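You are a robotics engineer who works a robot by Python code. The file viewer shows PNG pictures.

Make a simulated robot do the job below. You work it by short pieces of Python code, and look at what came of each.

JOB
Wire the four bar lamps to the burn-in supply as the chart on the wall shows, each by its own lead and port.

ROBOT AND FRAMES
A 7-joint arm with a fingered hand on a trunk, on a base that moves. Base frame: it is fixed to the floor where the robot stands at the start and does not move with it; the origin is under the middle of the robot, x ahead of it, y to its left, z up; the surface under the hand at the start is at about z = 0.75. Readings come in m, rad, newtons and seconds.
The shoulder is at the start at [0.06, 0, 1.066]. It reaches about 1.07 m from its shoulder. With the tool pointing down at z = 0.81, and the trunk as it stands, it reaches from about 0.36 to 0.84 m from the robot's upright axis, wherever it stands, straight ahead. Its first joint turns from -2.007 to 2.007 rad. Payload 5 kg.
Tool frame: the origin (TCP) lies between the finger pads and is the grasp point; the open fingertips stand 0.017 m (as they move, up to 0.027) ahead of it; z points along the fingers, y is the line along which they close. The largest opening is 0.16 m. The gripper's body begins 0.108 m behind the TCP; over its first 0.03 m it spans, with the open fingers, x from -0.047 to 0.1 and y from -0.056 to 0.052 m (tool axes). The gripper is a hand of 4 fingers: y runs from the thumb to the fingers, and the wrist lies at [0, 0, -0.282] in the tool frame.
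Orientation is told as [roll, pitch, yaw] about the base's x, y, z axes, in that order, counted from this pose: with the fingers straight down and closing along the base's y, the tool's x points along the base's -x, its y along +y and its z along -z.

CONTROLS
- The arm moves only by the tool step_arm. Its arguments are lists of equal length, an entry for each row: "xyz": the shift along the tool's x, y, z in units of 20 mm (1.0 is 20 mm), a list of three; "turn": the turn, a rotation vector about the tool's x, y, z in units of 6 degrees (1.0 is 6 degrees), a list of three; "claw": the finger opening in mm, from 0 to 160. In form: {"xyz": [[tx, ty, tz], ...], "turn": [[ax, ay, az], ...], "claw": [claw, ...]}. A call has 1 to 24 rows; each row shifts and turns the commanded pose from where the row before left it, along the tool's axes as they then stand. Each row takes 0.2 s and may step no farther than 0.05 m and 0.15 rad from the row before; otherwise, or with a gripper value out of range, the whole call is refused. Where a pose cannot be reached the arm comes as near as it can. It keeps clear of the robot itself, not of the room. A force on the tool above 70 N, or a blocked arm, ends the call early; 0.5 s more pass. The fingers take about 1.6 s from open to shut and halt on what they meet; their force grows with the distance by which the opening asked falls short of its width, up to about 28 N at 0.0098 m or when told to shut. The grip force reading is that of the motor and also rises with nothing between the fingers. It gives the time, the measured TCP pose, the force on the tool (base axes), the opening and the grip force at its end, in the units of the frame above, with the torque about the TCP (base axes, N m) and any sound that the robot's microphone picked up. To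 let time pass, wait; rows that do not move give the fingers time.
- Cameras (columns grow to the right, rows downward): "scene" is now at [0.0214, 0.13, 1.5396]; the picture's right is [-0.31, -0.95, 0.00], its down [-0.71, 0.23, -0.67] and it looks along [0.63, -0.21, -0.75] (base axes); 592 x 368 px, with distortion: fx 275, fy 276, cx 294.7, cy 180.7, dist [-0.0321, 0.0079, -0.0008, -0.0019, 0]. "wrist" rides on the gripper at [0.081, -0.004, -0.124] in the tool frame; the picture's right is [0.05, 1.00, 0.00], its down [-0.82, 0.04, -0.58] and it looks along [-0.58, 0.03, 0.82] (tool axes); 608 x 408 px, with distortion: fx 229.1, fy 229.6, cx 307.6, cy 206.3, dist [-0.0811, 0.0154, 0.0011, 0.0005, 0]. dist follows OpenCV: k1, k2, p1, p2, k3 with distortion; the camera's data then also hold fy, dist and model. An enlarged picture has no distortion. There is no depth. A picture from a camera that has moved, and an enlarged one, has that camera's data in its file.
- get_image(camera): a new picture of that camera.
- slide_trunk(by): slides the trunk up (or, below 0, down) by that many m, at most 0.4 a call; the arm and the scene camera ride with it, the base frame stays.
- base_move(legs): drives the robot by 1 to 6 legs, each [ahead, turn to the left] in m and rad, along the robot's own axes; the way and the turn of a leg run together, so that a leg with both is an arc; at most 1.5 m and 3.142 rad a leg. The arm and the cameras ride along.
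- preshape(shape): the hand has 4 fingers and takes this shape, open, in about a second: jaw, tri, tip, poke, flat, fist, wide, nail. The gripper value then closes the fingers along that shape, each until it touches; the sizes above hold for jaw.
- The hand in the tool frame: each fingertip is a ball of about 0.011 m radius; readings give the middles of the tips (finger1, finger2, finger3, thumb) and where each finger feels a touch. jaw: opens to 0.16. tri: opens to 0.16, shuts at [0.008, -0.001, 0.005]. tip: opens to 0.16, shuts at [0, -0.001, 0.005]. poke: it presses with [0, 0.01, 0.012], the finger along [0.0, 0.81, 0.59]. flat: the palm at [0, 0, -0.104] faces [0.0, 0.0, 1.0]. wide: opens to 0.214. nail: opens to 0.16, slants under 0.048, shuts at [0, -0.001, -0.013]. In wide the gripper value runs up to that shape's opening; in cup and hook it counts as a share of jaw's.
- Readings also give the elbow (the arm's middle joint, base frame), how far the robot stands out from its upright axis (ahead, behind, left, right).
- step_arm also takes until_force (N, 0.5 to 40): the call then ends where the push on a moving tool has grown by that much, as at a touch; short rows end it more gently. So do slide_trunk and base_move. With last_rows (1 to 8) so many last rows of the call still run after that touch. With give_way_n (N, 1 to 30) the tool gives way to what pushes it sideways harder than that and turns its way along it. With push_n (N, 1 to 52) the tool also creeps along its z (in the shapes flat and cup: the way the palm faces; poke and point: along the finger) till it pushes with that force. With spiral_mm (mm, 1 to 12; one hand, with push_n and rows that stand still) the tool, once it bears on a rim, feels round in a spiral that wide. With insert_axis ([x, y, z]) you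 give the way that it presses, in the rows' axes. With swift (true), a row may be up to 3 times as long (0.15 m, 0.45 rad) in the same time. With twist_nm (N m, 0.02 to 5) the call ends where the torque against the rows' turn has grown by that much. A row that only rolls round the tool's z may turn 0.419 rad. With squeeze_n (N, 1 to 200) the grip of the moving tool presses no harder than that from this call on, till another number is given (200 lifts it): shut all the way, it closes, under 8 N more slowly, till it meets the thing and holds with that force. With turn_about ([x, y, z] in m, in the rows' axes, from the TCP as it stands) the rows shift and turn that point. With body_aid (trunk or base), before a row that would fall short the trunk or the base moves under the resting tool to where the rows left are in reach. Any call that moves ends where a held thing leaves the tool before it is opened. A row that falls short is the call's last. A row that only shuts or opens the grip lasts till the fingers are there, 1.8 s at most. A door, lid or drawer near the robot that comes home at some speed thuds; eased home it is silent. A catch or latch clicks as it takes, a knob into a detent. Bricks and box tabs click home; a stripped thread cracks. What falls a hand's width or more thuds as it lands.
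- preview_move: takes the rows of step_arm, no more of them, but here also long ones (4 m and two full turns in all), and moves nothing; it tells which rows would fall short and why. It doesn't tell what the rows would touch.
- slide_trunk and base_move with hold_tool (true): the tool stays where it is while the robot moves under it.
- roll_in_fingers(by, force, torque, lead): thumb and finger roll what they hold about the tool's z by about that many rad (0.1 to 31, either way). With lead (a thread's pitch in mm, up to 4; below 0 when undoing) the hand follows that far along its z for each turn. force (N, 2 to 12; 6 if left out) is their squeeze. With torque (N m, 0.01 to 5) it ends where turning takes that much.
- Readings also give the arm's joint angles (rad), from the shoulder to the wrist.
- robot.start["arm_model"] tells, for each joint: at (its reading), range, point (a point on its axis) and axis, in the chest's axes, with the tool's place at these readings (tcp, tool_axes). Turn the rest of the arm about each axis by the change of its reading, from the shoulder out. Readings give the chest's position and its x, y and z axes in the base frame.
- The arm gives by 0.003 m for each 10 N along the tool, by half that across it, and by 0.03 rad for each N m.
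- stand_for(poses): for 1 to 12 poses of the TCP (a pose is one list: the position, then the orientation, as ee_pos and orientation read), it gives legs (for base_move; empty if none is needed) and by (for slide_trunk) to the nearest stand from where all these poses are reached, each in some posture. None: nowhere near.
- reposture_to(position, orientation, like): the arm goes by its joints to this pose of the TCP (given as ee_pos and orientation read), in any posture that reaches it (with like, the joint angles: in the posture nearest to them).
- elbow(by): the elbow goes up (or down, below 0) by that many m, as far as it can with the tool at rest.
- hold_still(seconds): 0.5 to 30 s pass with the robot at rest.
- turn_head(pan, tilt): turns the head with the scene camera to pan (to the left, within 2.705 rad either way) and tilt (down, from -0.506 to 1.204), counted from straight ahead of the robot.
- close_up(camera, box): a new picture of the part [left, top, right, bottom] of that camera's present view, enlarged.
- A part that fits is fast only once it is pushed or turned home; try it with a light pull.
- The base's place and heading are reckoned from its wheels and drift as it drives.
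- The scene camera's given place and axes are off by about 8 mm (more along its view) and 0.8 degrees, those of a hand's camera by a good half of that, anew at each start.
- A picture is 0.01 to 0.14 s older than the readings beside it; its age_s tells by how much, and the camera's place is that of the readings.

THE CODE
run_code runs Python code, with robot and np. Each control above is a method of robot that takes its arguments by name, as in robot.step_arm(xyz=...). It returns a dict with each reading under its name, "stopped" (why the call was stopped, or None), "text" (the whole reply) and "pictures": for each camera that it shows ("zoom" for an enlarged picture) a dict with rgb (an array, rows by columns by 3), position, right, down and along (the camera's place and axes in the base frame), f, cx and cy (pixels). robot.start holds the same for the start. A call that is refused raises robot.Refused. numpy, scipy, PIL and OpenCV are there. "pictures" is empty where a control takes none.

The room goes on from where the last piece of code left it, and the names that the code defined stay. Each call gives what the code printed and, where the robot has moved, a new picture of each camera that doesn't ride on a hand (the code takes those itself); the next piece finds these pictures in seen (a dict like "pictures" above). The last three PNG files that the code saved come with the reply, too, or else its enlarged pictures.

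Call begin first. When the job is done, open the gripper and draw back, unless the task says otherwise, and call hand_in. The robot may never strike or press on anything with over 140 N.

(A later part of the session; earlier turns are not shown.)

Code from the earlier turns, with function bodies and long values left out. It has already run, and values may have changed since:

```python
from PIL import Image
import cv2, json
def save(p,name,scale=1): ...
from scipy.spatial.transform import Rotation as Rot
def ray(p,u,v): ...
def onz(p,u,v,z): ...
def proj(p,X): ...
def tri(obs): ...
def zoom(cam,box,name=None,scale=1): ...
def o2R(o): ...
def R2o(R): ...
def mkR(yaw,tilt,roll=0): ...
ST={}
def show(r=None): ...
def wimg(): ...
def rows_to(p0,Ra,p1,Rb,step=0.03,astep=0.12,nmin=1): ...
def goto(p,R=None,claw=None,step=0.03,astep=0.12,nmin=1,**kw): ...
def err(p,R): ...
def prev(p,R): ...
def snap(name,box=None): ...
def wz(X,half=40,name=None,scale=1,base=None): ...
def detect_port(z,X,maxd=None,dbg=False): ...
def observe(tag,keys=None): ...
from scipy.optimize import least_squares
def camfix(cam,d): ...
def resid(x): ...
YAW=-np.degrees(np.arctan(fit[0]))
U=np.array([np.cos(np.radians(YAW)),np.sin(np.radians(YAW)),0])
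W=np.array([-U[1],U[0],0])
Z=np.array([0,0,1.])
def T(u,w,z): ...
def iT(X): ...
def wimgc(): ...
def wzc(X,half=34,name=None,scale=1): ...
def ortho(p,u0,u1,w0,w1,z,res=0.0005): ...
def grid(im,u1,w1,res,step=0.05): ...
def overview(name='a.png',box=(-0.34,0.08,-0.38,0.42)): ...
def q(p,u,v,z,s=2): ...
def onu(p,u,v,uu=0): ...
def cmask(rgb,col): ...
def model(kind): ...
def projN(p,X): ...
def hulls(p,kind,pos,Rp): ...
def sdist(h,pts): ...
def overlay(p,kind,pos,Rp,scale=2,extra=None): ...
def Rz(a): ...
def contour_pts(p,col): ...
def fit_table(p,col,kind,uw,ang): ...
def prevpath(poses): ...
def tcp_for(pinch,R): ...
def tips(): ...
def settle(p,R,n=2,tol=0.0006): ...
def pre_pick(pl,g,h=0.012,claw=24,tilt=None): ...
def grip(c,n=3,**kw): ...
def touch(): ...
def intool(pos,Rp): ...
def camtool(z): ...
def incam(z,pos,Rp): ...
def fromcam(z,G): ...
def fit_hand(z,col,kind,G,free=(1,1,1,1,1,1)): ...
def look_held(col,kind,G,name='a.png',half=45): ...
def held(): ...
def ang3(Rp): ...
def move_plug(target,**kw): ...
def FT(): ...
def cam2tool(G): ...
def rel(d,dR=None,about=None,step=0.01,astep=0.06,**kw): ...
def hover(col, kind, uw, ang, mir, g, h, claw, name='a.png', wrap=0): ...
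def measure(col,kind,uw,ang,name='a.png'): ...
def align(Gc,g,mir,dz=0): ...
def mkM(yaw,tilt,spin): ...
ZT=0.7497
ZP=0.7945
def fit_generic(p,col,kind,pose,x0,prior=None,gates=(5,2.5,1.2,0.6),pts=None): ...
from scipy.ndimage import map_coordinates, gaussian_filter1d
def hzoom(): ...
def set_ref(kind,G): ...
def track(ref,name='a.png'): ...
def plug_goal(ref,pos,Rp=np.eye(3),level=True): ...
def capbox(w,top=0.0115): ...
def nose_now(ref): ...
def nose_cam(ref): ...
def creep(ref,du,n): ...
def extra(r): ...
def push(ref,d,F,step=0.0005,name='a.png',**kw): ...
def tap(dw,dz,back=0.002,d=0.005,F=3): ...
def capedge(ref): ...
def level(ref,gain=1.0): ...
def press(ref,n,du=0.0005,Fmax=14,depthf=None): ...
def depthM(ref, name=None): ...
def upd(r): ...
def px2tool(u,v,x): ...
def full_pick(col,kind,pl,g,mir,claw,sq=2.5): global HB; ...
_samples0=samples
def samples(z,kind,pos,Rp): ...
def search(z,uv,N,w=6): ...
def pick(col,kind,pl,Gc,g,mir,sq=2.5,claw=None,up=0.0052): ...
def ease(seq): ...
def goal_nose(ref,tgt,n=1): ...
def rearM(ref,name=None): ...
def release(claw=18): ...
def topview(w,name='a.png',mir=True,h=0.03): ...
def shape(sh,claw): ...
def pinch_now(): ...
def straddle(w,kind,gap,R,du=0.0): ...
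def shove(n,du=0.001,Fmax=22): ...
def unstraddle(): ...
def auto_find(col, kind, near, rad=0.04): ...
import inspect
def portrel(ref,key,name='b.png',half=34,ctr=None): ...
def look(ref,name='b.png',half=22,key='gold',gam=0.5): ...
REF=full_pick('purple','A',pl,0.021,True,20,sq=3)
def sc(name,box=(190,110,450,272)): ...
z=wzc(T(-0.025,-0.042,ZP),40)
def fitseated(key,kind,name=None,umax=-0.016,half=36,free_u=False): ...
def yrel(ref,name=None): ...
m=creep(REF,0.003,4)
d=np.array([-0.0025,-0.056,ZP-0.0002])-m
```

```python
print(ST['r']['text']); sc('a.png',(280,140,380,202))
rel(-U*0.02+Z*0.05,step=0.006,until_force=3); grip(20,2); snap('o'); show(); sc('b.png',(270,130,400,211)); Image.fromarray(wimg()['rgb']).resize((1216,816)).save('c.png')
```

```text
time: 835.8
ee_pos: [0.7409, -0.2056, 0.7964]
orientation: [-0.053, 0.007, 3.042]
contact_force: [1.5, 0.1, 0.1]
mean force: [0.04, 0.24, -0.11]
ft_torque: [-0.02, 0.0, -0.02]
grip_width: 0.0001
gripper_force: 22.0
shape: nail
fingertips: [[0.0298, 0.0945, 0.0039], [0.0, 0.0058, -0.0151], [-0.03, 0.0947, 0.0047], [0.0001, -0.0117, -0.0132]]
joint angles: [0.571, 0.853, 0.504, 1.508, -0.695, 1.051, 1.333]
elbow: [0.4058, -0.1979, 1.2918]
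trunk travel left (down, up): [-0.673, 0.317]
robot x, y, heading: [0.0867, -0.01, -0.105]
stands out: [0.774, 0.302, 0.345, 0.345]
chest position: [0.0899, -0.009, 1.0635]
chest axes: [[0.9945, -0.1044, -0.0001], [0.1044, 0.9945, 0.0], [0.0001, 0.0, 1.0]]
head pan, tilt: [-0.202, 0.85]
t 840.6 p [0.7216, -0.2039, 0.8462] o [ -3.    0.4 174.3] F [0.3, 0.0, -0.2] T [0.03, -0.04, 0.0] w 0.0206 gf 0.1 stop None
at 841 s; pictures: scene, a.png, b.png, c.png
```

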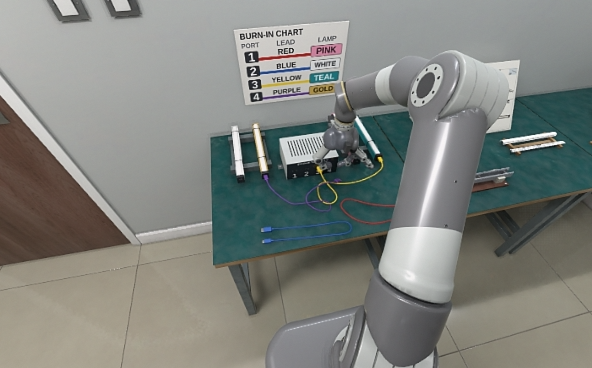

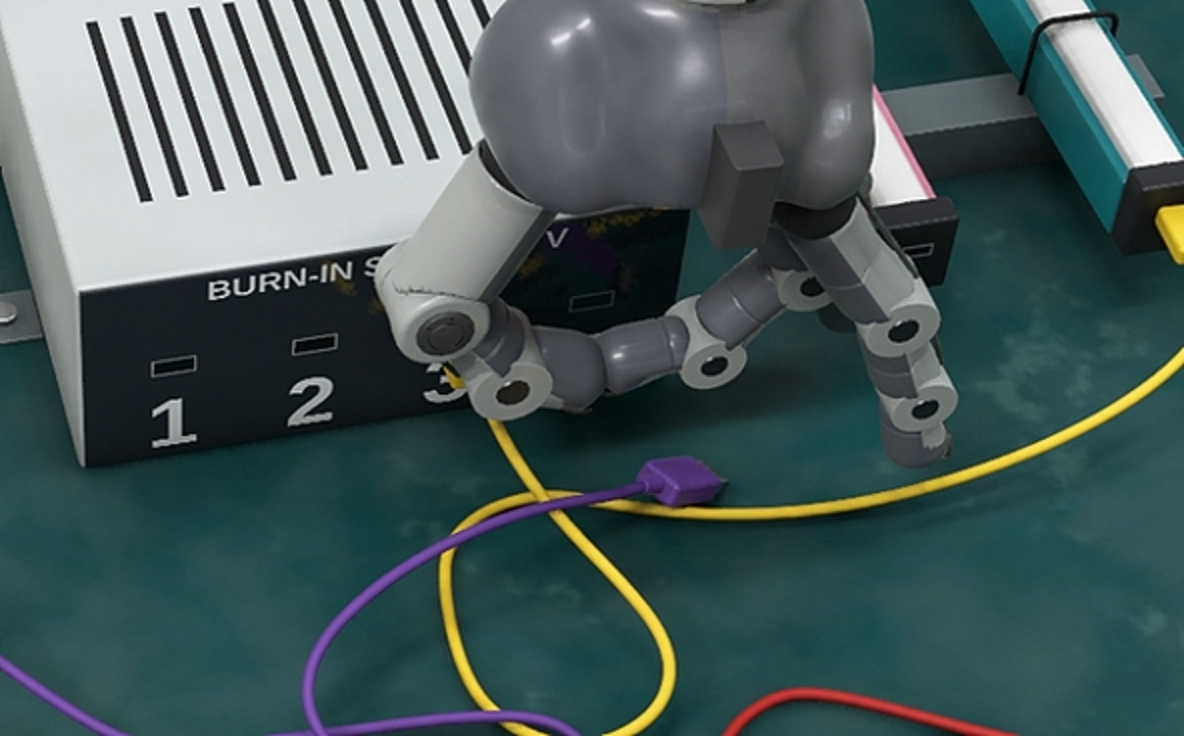

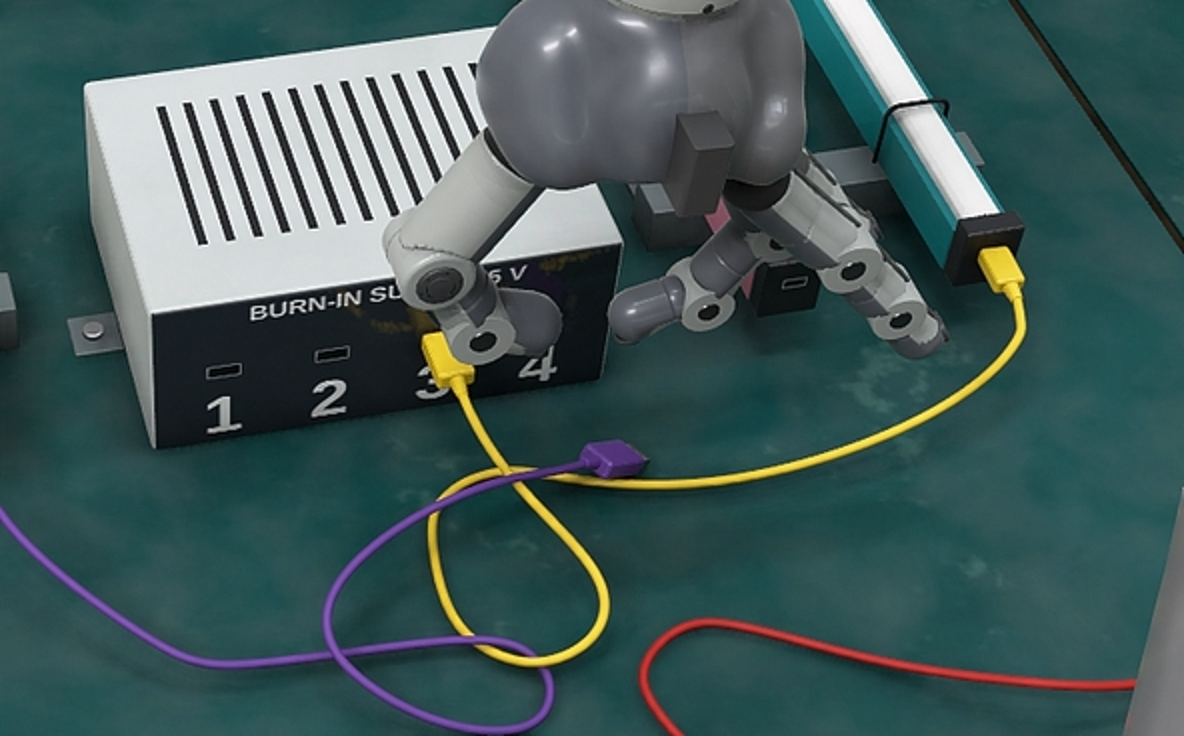

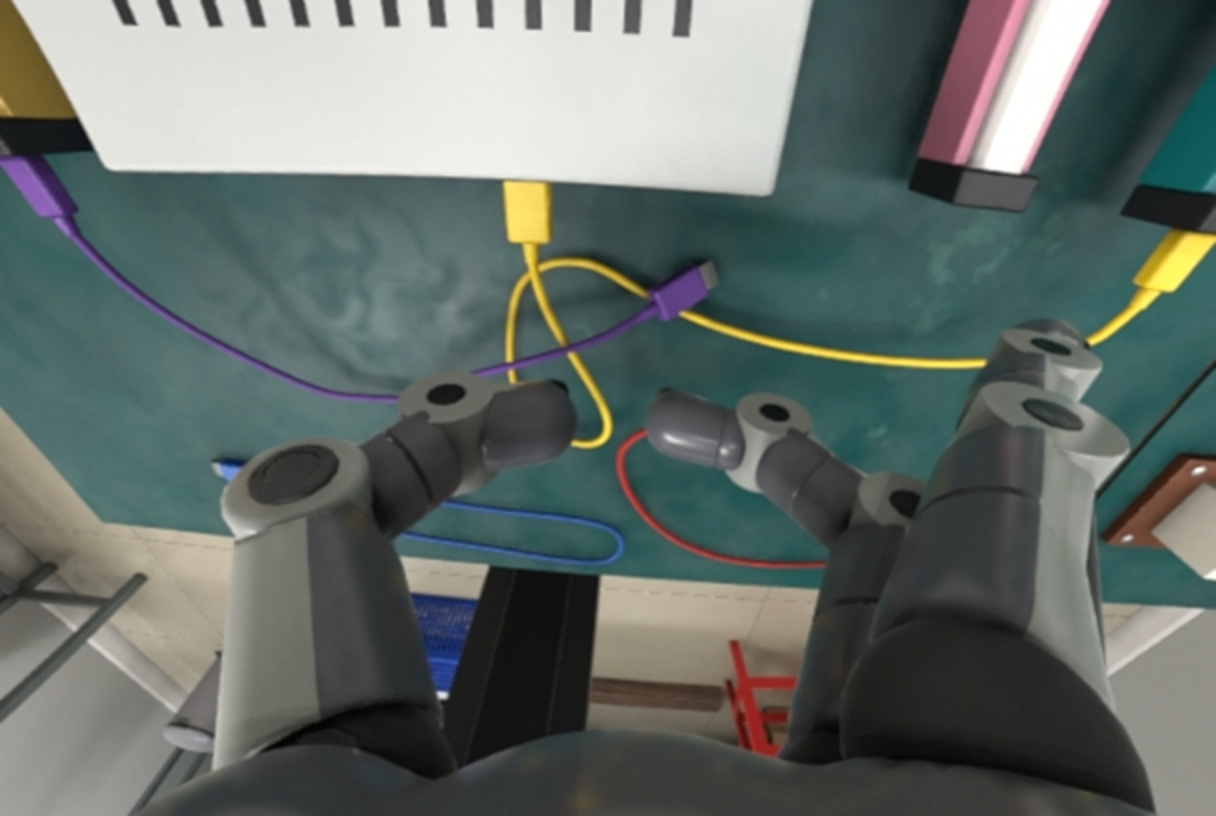

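```python
VW=[]
for (u,w,yw) in [(-0.10,-0.10,-180),(-0.13,-0.04,-235)]:
    goto(T(u,w,0.86),mkR(YAW+yw,0),claw=40,step=0.02); snap('o'); z=wzc(T(-0.055,-0.08,0.76),45); VW.append(z)
for z,n in zip(VW,['a.png','b.png']): save(z,n,2)
Image.fromarray(wimg()['rgb']).resize((1216,816)).save('c.png')
```

```text
at 845 s; pictures: scene, a.png, b.png, c.png
```

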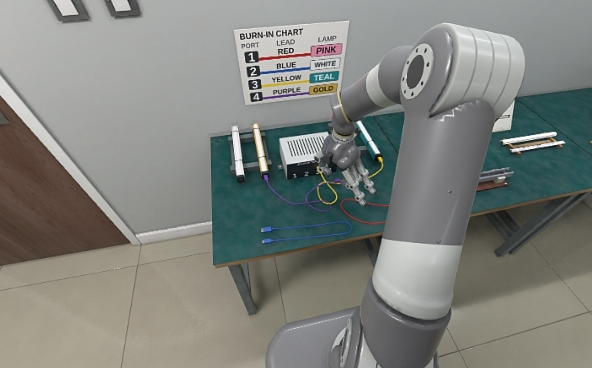

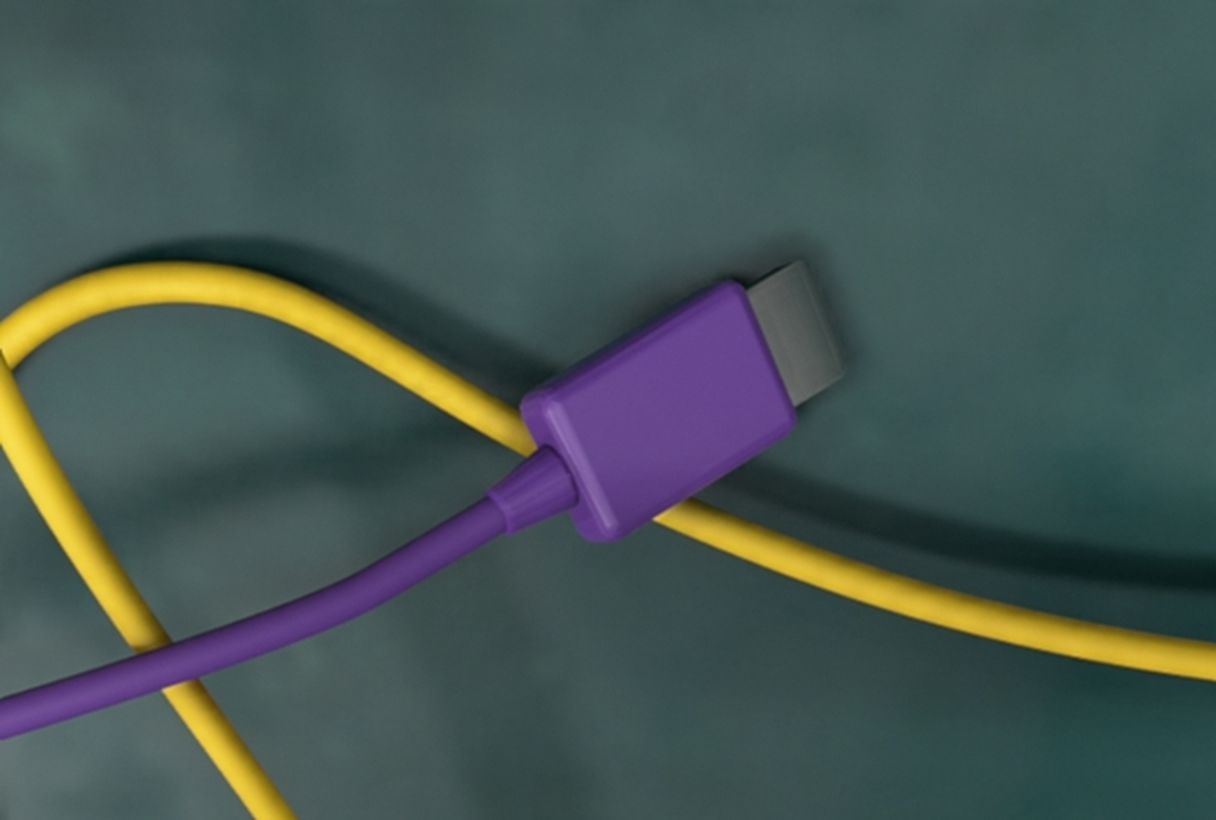

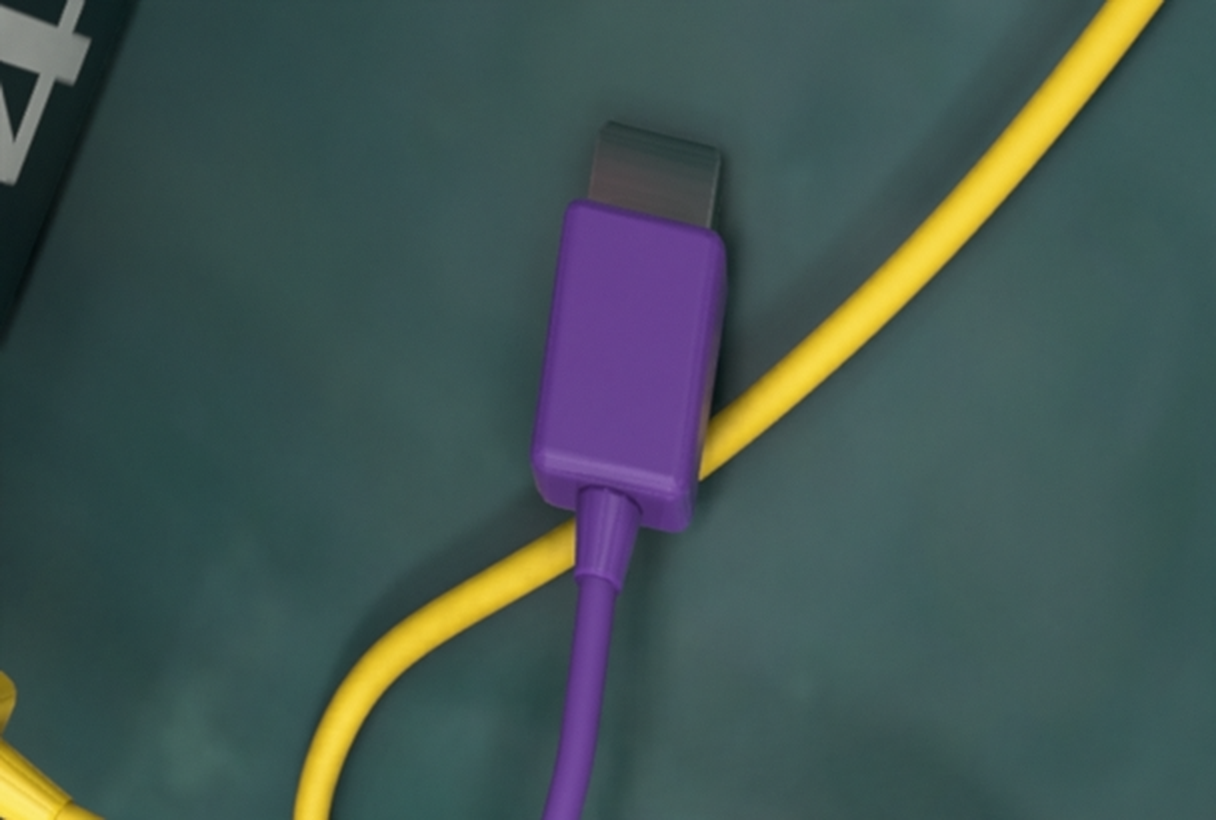

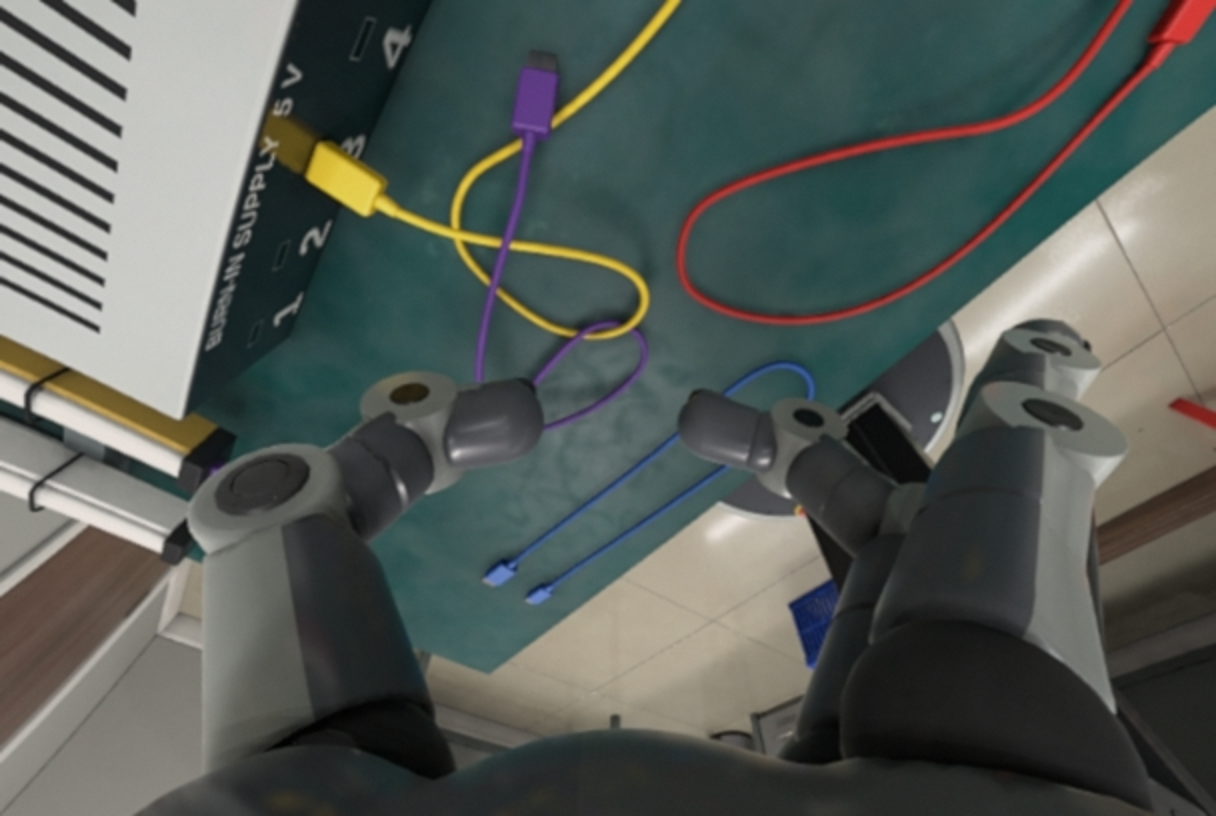

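```python
def tri2(vs,uvs):
    A=np.zeros((3,3)); b=np.zeros(3)
    for z,(u,v) in zip(vs,uvs):
        o,d=ray(z,u,v); M=np.eye(3)-np.outer(d,d); A+=M; b+=M@o
    return np.linalg.solve(A,b)
n_=tri2(VW,[(412,157),(332,67)]); b_=tri2(VW,[(249,256),(299,291)]); print(iT(n_),iT(b_),np.linalg.norm(n_-b_))
def fit6(vs,kind,pos0,Rp0,names=None):
    x=np.zeros(6)
    def pose(x): return pos0+x[:3]/1000,Rp0@Rot.from_rotvec(np.radians(x[3:])).as_matrix()
    for w in (16,10,6,4,3):
        pos,Rp=pose(x); S=[]
        for z in vs:
            X,N,ids=_samples0(z,kind,pos,Rp); k=ids!=2; X,N=X[k],N[k]; uv=projN(z,X@Rp.T+pos); d,g=search(z,uv,N,w); k=g>5; S.append((z,X[k],N[k],(uv+N*d[:,None])[k]))
        def f(x):
            pos,Rp=pose(x); return np.concatenate([((projN(z,X@Rp.T+pos)-t)*N).sum(1) for z,X,N,t in S]+[x*0.05])
        x=least_squares(f,x,loss='soft_l1',f_scale=0.8).x
    pos,Rp=pose(x); print('fit',iT(pos).round(4),ang3(Rp),'mad',np.median(np.abs(f(x))).round(2))
    for z,n in zip(vs,names or []): Image.fromarray(overlay(z,kind,pos,Rp)).save(n)
    return pos,Rp
ax=(n_-b_)/np.linalg.norm(n_-b_); ay=np.cross(Z,ax); ay/=np.linalg.norm(ay)
pp,Rp=fit6(VW,'A',n_-ax*0.009,np.c_[ax,ay,np.cross(ax,ay)],['a.png','b.png']); print('pinch',iT(pp-Rp[:,0]*0.018))
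```

```text
[-0.04430468 -0.10202901  0.75253233] [-0.06134369 -0.06910307  0.7732373 ] 0.042463410254289354
fit [-0.048  -0.0948  0.7556] [ -1.1  31.3 -62.6] mad 0.49
pinch [-0.05503879 -0.08117066  0.76493624]
at 845 s; pictures: a.png, b.png
```

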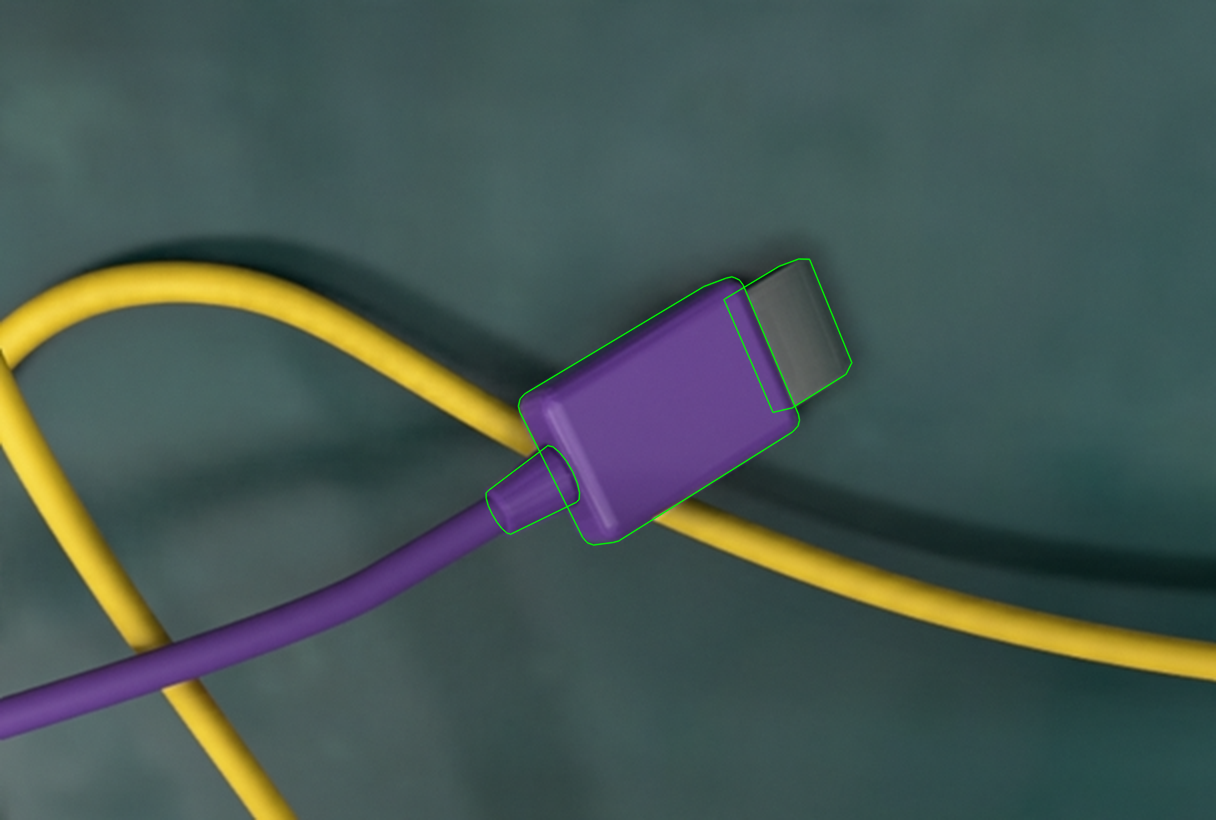

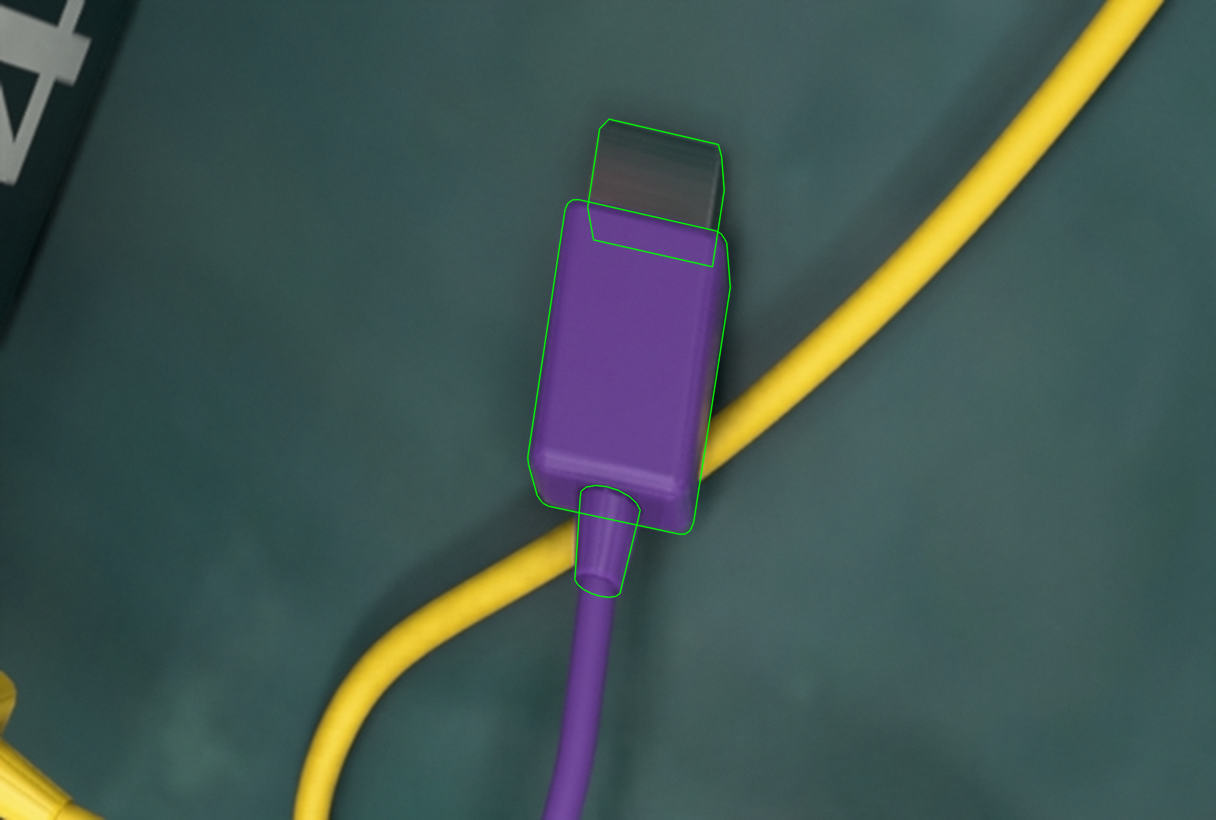

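```python
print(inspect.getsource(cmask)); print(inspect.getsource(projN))
VV=[]
for (u,w,z_) in [(-0.17,-0.02,0.88),(-0.23,0.03,0.87),(-0.22,-0.07,0.87),(-0.135,0.03,0.89)]:
    goto(T(u,w,z_),mkR(YAW-180,0),claw=100,step=0.025); snap('o'); VV.append(wzc(T(-0.11,-0.02,0.765),100))
from scipy.ndimage import distance_transform_edt as edt
def hull3(VV,col,box,res=0.0015,tol=3.0):
    g=np.stack(np.meshgrid(np.arange(box[0],box[1],res),np.arange(box[2],box[3],res),np.arange(0.749,0.82,res),indexing='ij'),-1).reshape(-1,3)
    Xw=T(0,0,0)+np.outer(g[:,0],U)+np.outer(g[:,1],W)+np.outer(g[:,2],Z); sc_=np.zeros(len(g))
    for z in VV:
        dm=edt(cmask(z['rgb'],col)==0); uv=projN(z,Xw); sc_+=np.minimum(map_coordinates(dm,[uv[:,1],uv[:,0]],order=1,cval=6),6)
    return g[sc_<tol]
import matplotlib
```

```text
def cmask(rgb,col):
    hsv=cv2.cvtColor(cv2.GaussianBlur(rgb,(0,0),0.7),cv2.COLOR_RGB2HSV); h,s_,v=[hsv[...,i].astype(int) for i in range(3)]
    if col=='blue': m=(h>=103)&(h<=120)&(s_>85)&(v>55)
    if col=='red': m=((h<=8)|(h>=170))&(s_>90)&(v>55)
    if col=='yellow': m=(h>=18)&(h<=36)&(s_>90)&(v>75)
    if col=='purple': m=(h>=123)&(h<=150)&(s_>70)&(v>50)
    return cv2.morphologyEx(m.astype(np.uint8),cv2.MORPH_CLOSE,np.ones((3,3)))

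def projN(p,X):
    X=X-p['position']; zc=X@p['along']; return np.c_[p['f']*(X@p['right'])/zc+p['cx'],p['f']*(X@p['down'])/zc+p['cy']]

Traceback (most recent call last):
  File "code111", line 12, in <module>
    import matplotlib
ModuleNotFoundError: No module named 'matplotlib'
at 853 s; pictures: scene, 2063_zoom.png, 2068_zoom.png, 2073_zoom.png
```

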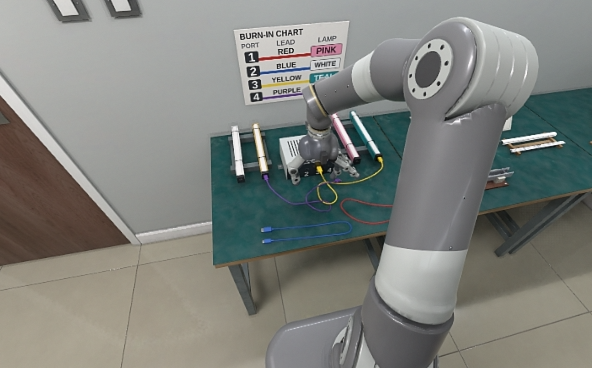

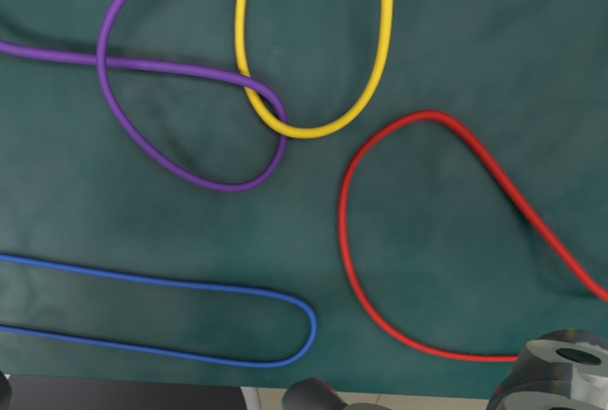

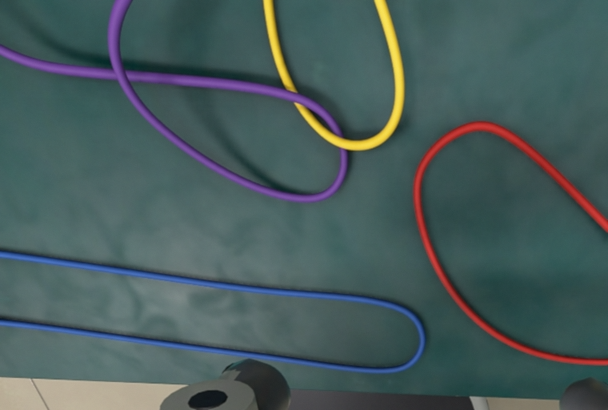

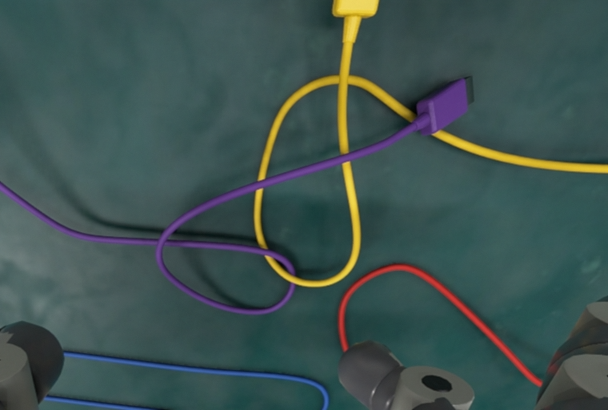

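```python
VV=[VV[0],VV[3]]
for (u,w,z_) in [(-0.085,0.05,0.89),(-0.085,-0.08,0.89)]:
    goto(T(u,w,z_),mkR(YAW-180,0),claw=100,step=0.025); snap('o'); VV.append(wzc(T(-0.11,-0.02,0.765),100))
box=(-0.2,0.0,-0.12,0.10)
img=np.full((1000,1100,3),255,np.uint8)
for col,c in (('yellow',(200,160,0)),('purple',(120,40,180))):
    g=hull3(VV,col,box,tol=2.5); print(col,len(g))
    for q in g: cv2.circle(img,(int((box[3]-q[1])*5000),int((box[1]-q[0])*5000)),2,c,-1)
    done=[]
    for q in g[np.random.permutation(len(g))]:
        if all(np.linalg.norm(q-d)>0.018 for d in done):
            m=g[np.linalg.norm((g-q)*[1,1,0.4],axis=1)<0.004].mean(0); done.append(q)
            cv2.putText(img,'%d'%round((m[2]-ZT)*1000),(int((box[3]-m[1])*5000)+12,int((box[1]-m[0])*5000)-8),0,0.7,c,2)
    globals()['G_'+col]=g
for u in np.arange(-0.2,0.001,0.02):
    cv2.putText(img,'%.2f'%u,(2,int((box[1]-u)*5000)),0,0.5,(0,0,0),1)
    for w in np.arange(-0.12,0.101,0.02): cv2.circle(img,(int((box[3]-w)*5000),int((box[1]-u)*5000)),2,(0,0,0),-1); cv2.putText(img,'%.2f'%w,(int((box[3]-w)*5000)-20,990),0,0.5,(0,0,0),1)
Image.fromarray(img).save('a.png')
```

```text
yellow 6566
purple 10618
at 856 s; pictures: scene, a.png
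```

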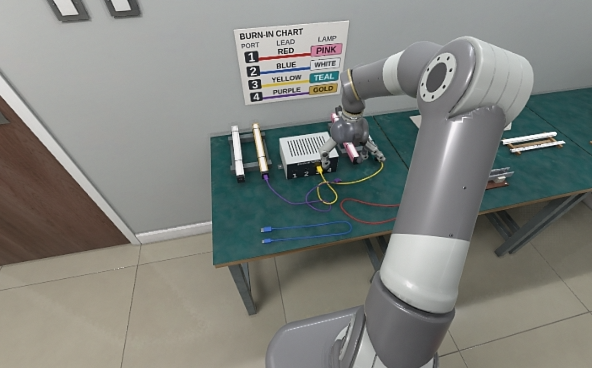

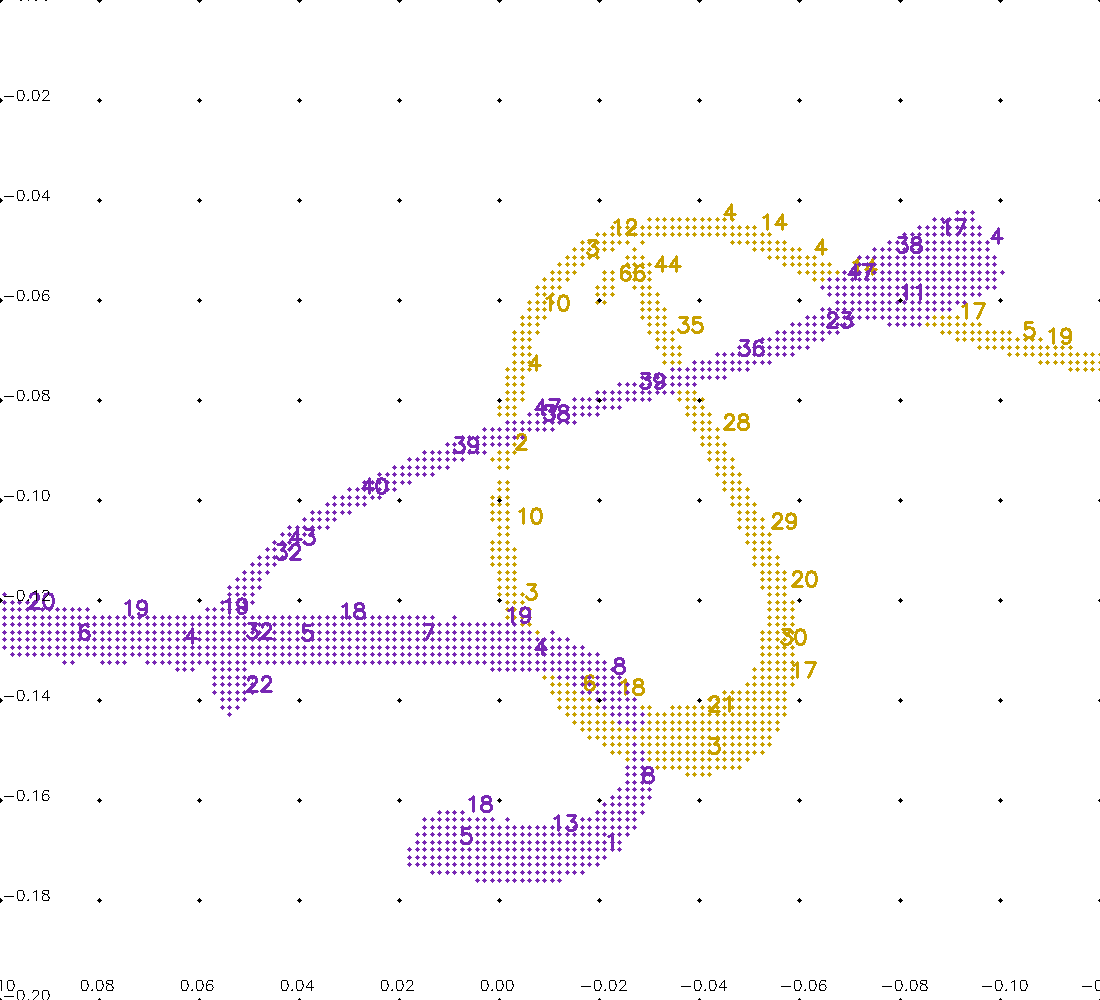

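```python
def cordpt(VV,col,w,ur,zr=(0.755,0.81)):
    g=np.stack(np.meshgrid(np.arange(*ur,0.0003),[w],np.arange(*zr,0.0003),indexing='ij'),-1).reshape(-1,3)
    Xw=T(0,0,0)+np.outer(g[:,0],U)+np.outer(g[:,1],W)+np.outer(g[:,2],Z); s=np.zeros(len(g))
    for z in VV:
        m=cmask(z['rgb'],col); dm=cv2.GaussianBlur((edt(m==0)-edt(m>0)).astype(np.float32),(0,0),1.0); uv=projN(z,Xw); s+=np.minimum(map_coordinates(dm,[uv[:,1],uv[:,0]],order=1,cval=3),3)
    return g[s.argmin()],s.min()
for w in (-0.05,-0.025,-0.015,-0.005,0.005,0.015): print(cordpt(VV+VW,'purple',w,(-0.105,-0.06)))
goto(T(-0.10,-0.01,0.90),mkR(YAW-215,0),claw=100,step=0.02); shape('tip',24)
Rc=mkR(YAW-248,0); print(prevpath([(T(-0.084,-0.01,0.85),Rc),(T(-0.084,-0.01,0.795),Rc),(T(-0.14,-0.02,0.83),Rc)]))
goto(T(-0.084,-0.010,0.84),Rc,claw=24,step=0.015,until_force=4); snap('o'); Image.fromarray(wimg()['rgb']).resize((1216,816)).save('c.png'); sc('b.png',(270,130,400,211)); print(ST['r']['fingertips'])
```

```text
(array([-0.0702, -0.05  ,  0.7805]), np.float64(-22.764084488153458))
(array([-0.0786, -0.025 ,  0.7892]), np.float64(-18.48661231994629))
(array([-0.0819, -0.015 ,  0.7916]), np.float64(-8.30099630355835))
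(array([-0.0852, -0.005 ,  0.7919]), np.float64(-6.7939019203186035))
(array([-0.0888,  0.005 ,  0.7925]), np.float64(-6.275181531906128))
(array([-0.093 ,  0.015 ,  0.7907]), np.float64(-7.804310321807861))
[1, 2, 3]every row is in reach
fingertips at the last pose, as now bent (base frame): [[0.541, -0.218, 0.84], [0.626, -0.163, 0.824], [0.521, -0.162, 0.843], [0.671, -0.15, 0.827]]
[[0.03, 0.1252, -0.0153], [-0.0002, 0.0226, 0.0062], [-0.0302, 0.1235, -0.0125], [-0.0002, -0.0252, 0.0041]]
at 866 s; pictures: scene, c.png, b.png
```

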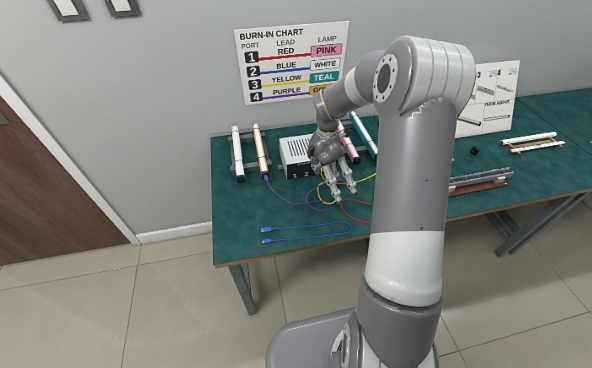

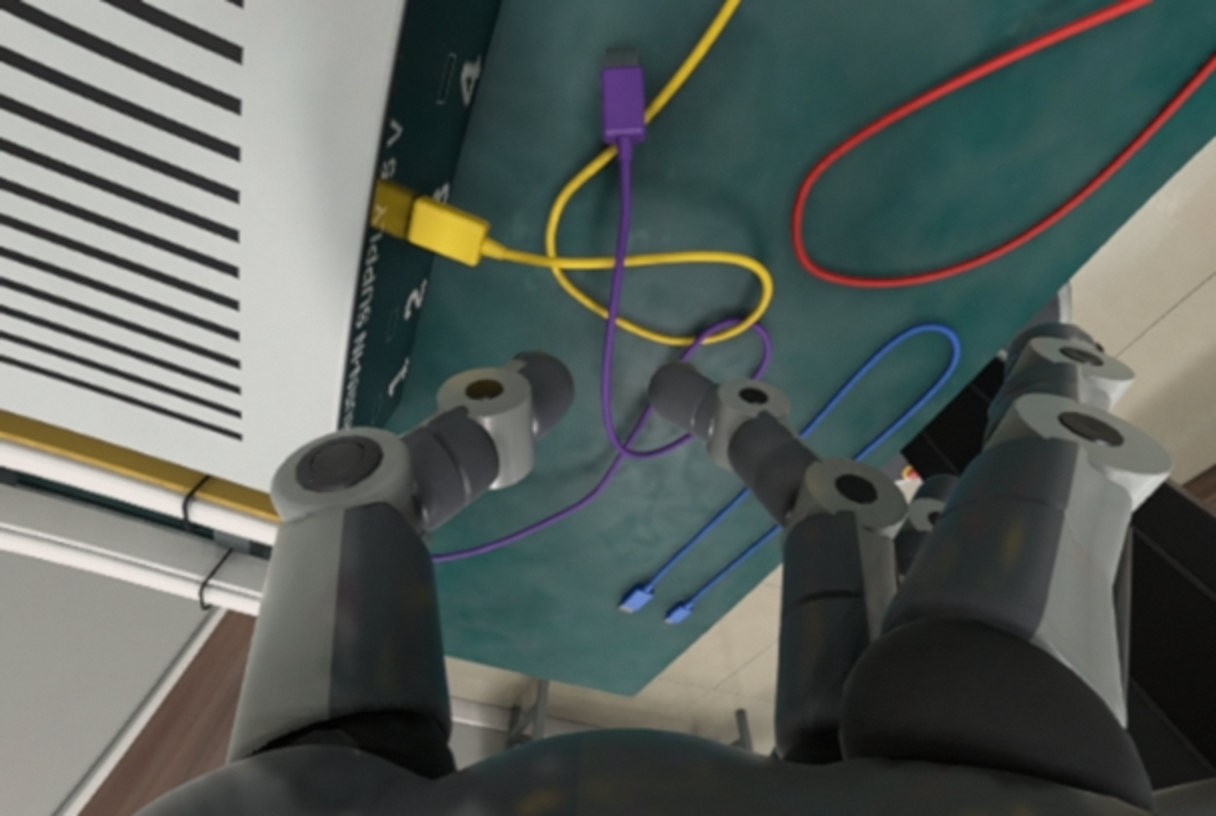

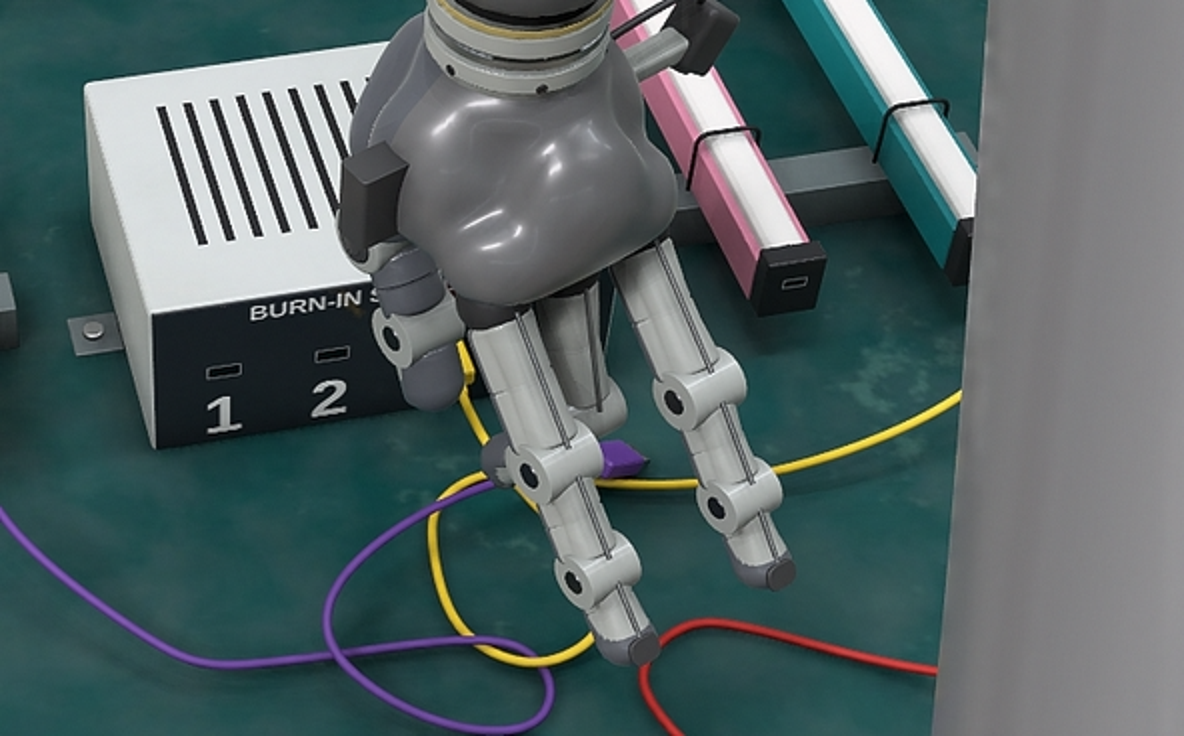

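```python
goto(T(-0.0836,-0.010,0.7912)-Rc@np.array([0,-0.001,0.005]),Rc,claw=14,step=0.006,until_force=3); snap('o'); show(); print(touch(),pinch_now())
wzc(T(-0.0836,-0.010,0.79),50,'a.png',2)
grip(0,4,squeeze_n=5); snap('o'); show(); print(touch()); wzc(T(-0.0836,-0.010,0.79),50,'b.png',2)
```

```text
t 868.4 p [0.7045, -0.1534, 0.7958] o [  0.    0.  105.6] F [-0.5, -1.1, -0.9] T [0.03, -0.01, -0.05] w 0.0138 gf 0.0 stop None
[] [-0.08298995 -0.01173557  0.79075443]
t 870.6 p [0.7045, -0.1534, 0.7958] o [  0.    0.  105.6] F [-0.4, 0.6, -0.6] T [0.0, -0.03, 0.0] w 0.0001 gf 4.9 stop None
[]
at 871 s; pictures: scene, a.png, b.png
```

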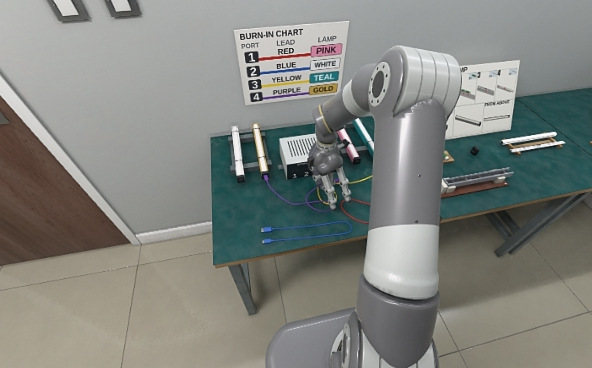

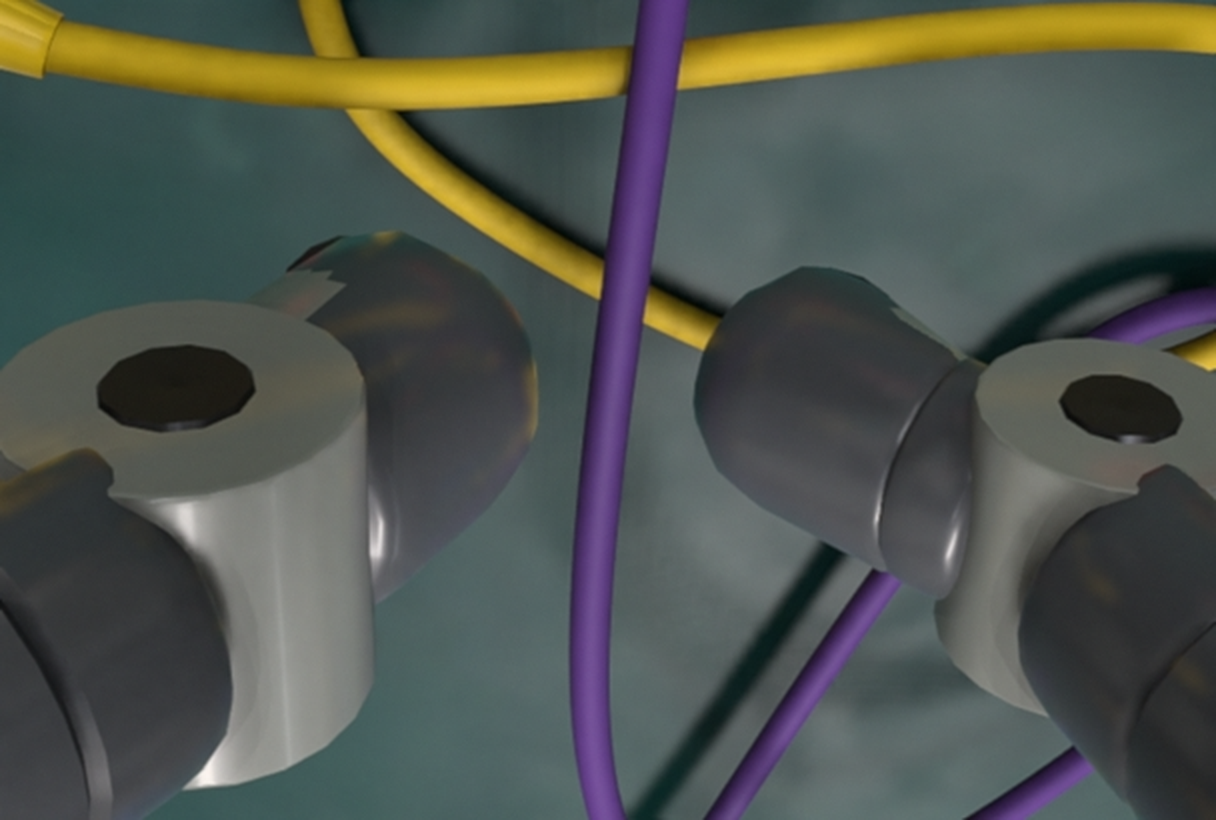

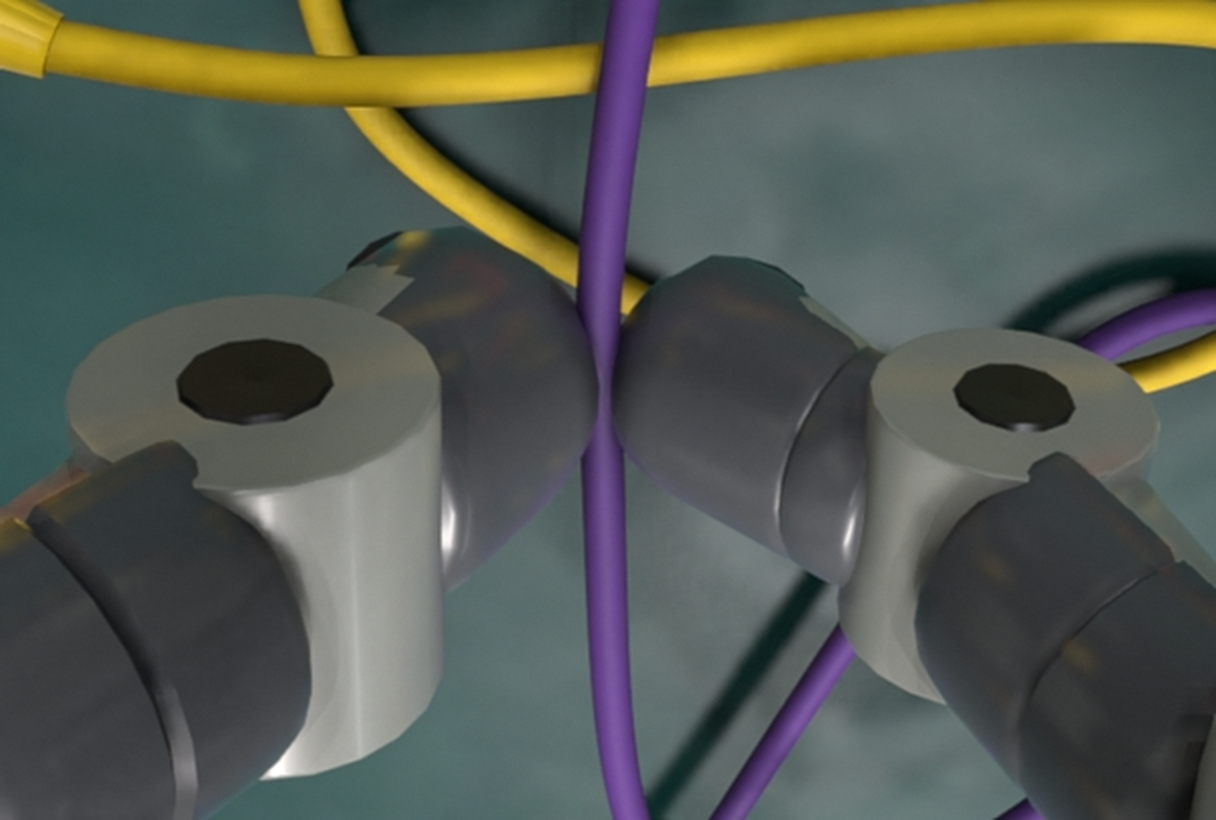

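```python
rel(Z*0.025,step=0.005); snap('o'); show(); print(touch()); Image.fromarray(wimg()['rgb']).resize((1216,816)).save('c.png'); sc('b.png',(270,140,400,221))
```

```text
t 872.8 p [0.705, -0.1526, 0.8209] o [  0.    0.  105.6] F [0.4, -0.5, -0.3] T [-0.03, 0.05, -0.01] w 0.0001 gf 4.8 stop None
[]
at 873 s; pictures: scene, c.png, b.png
```

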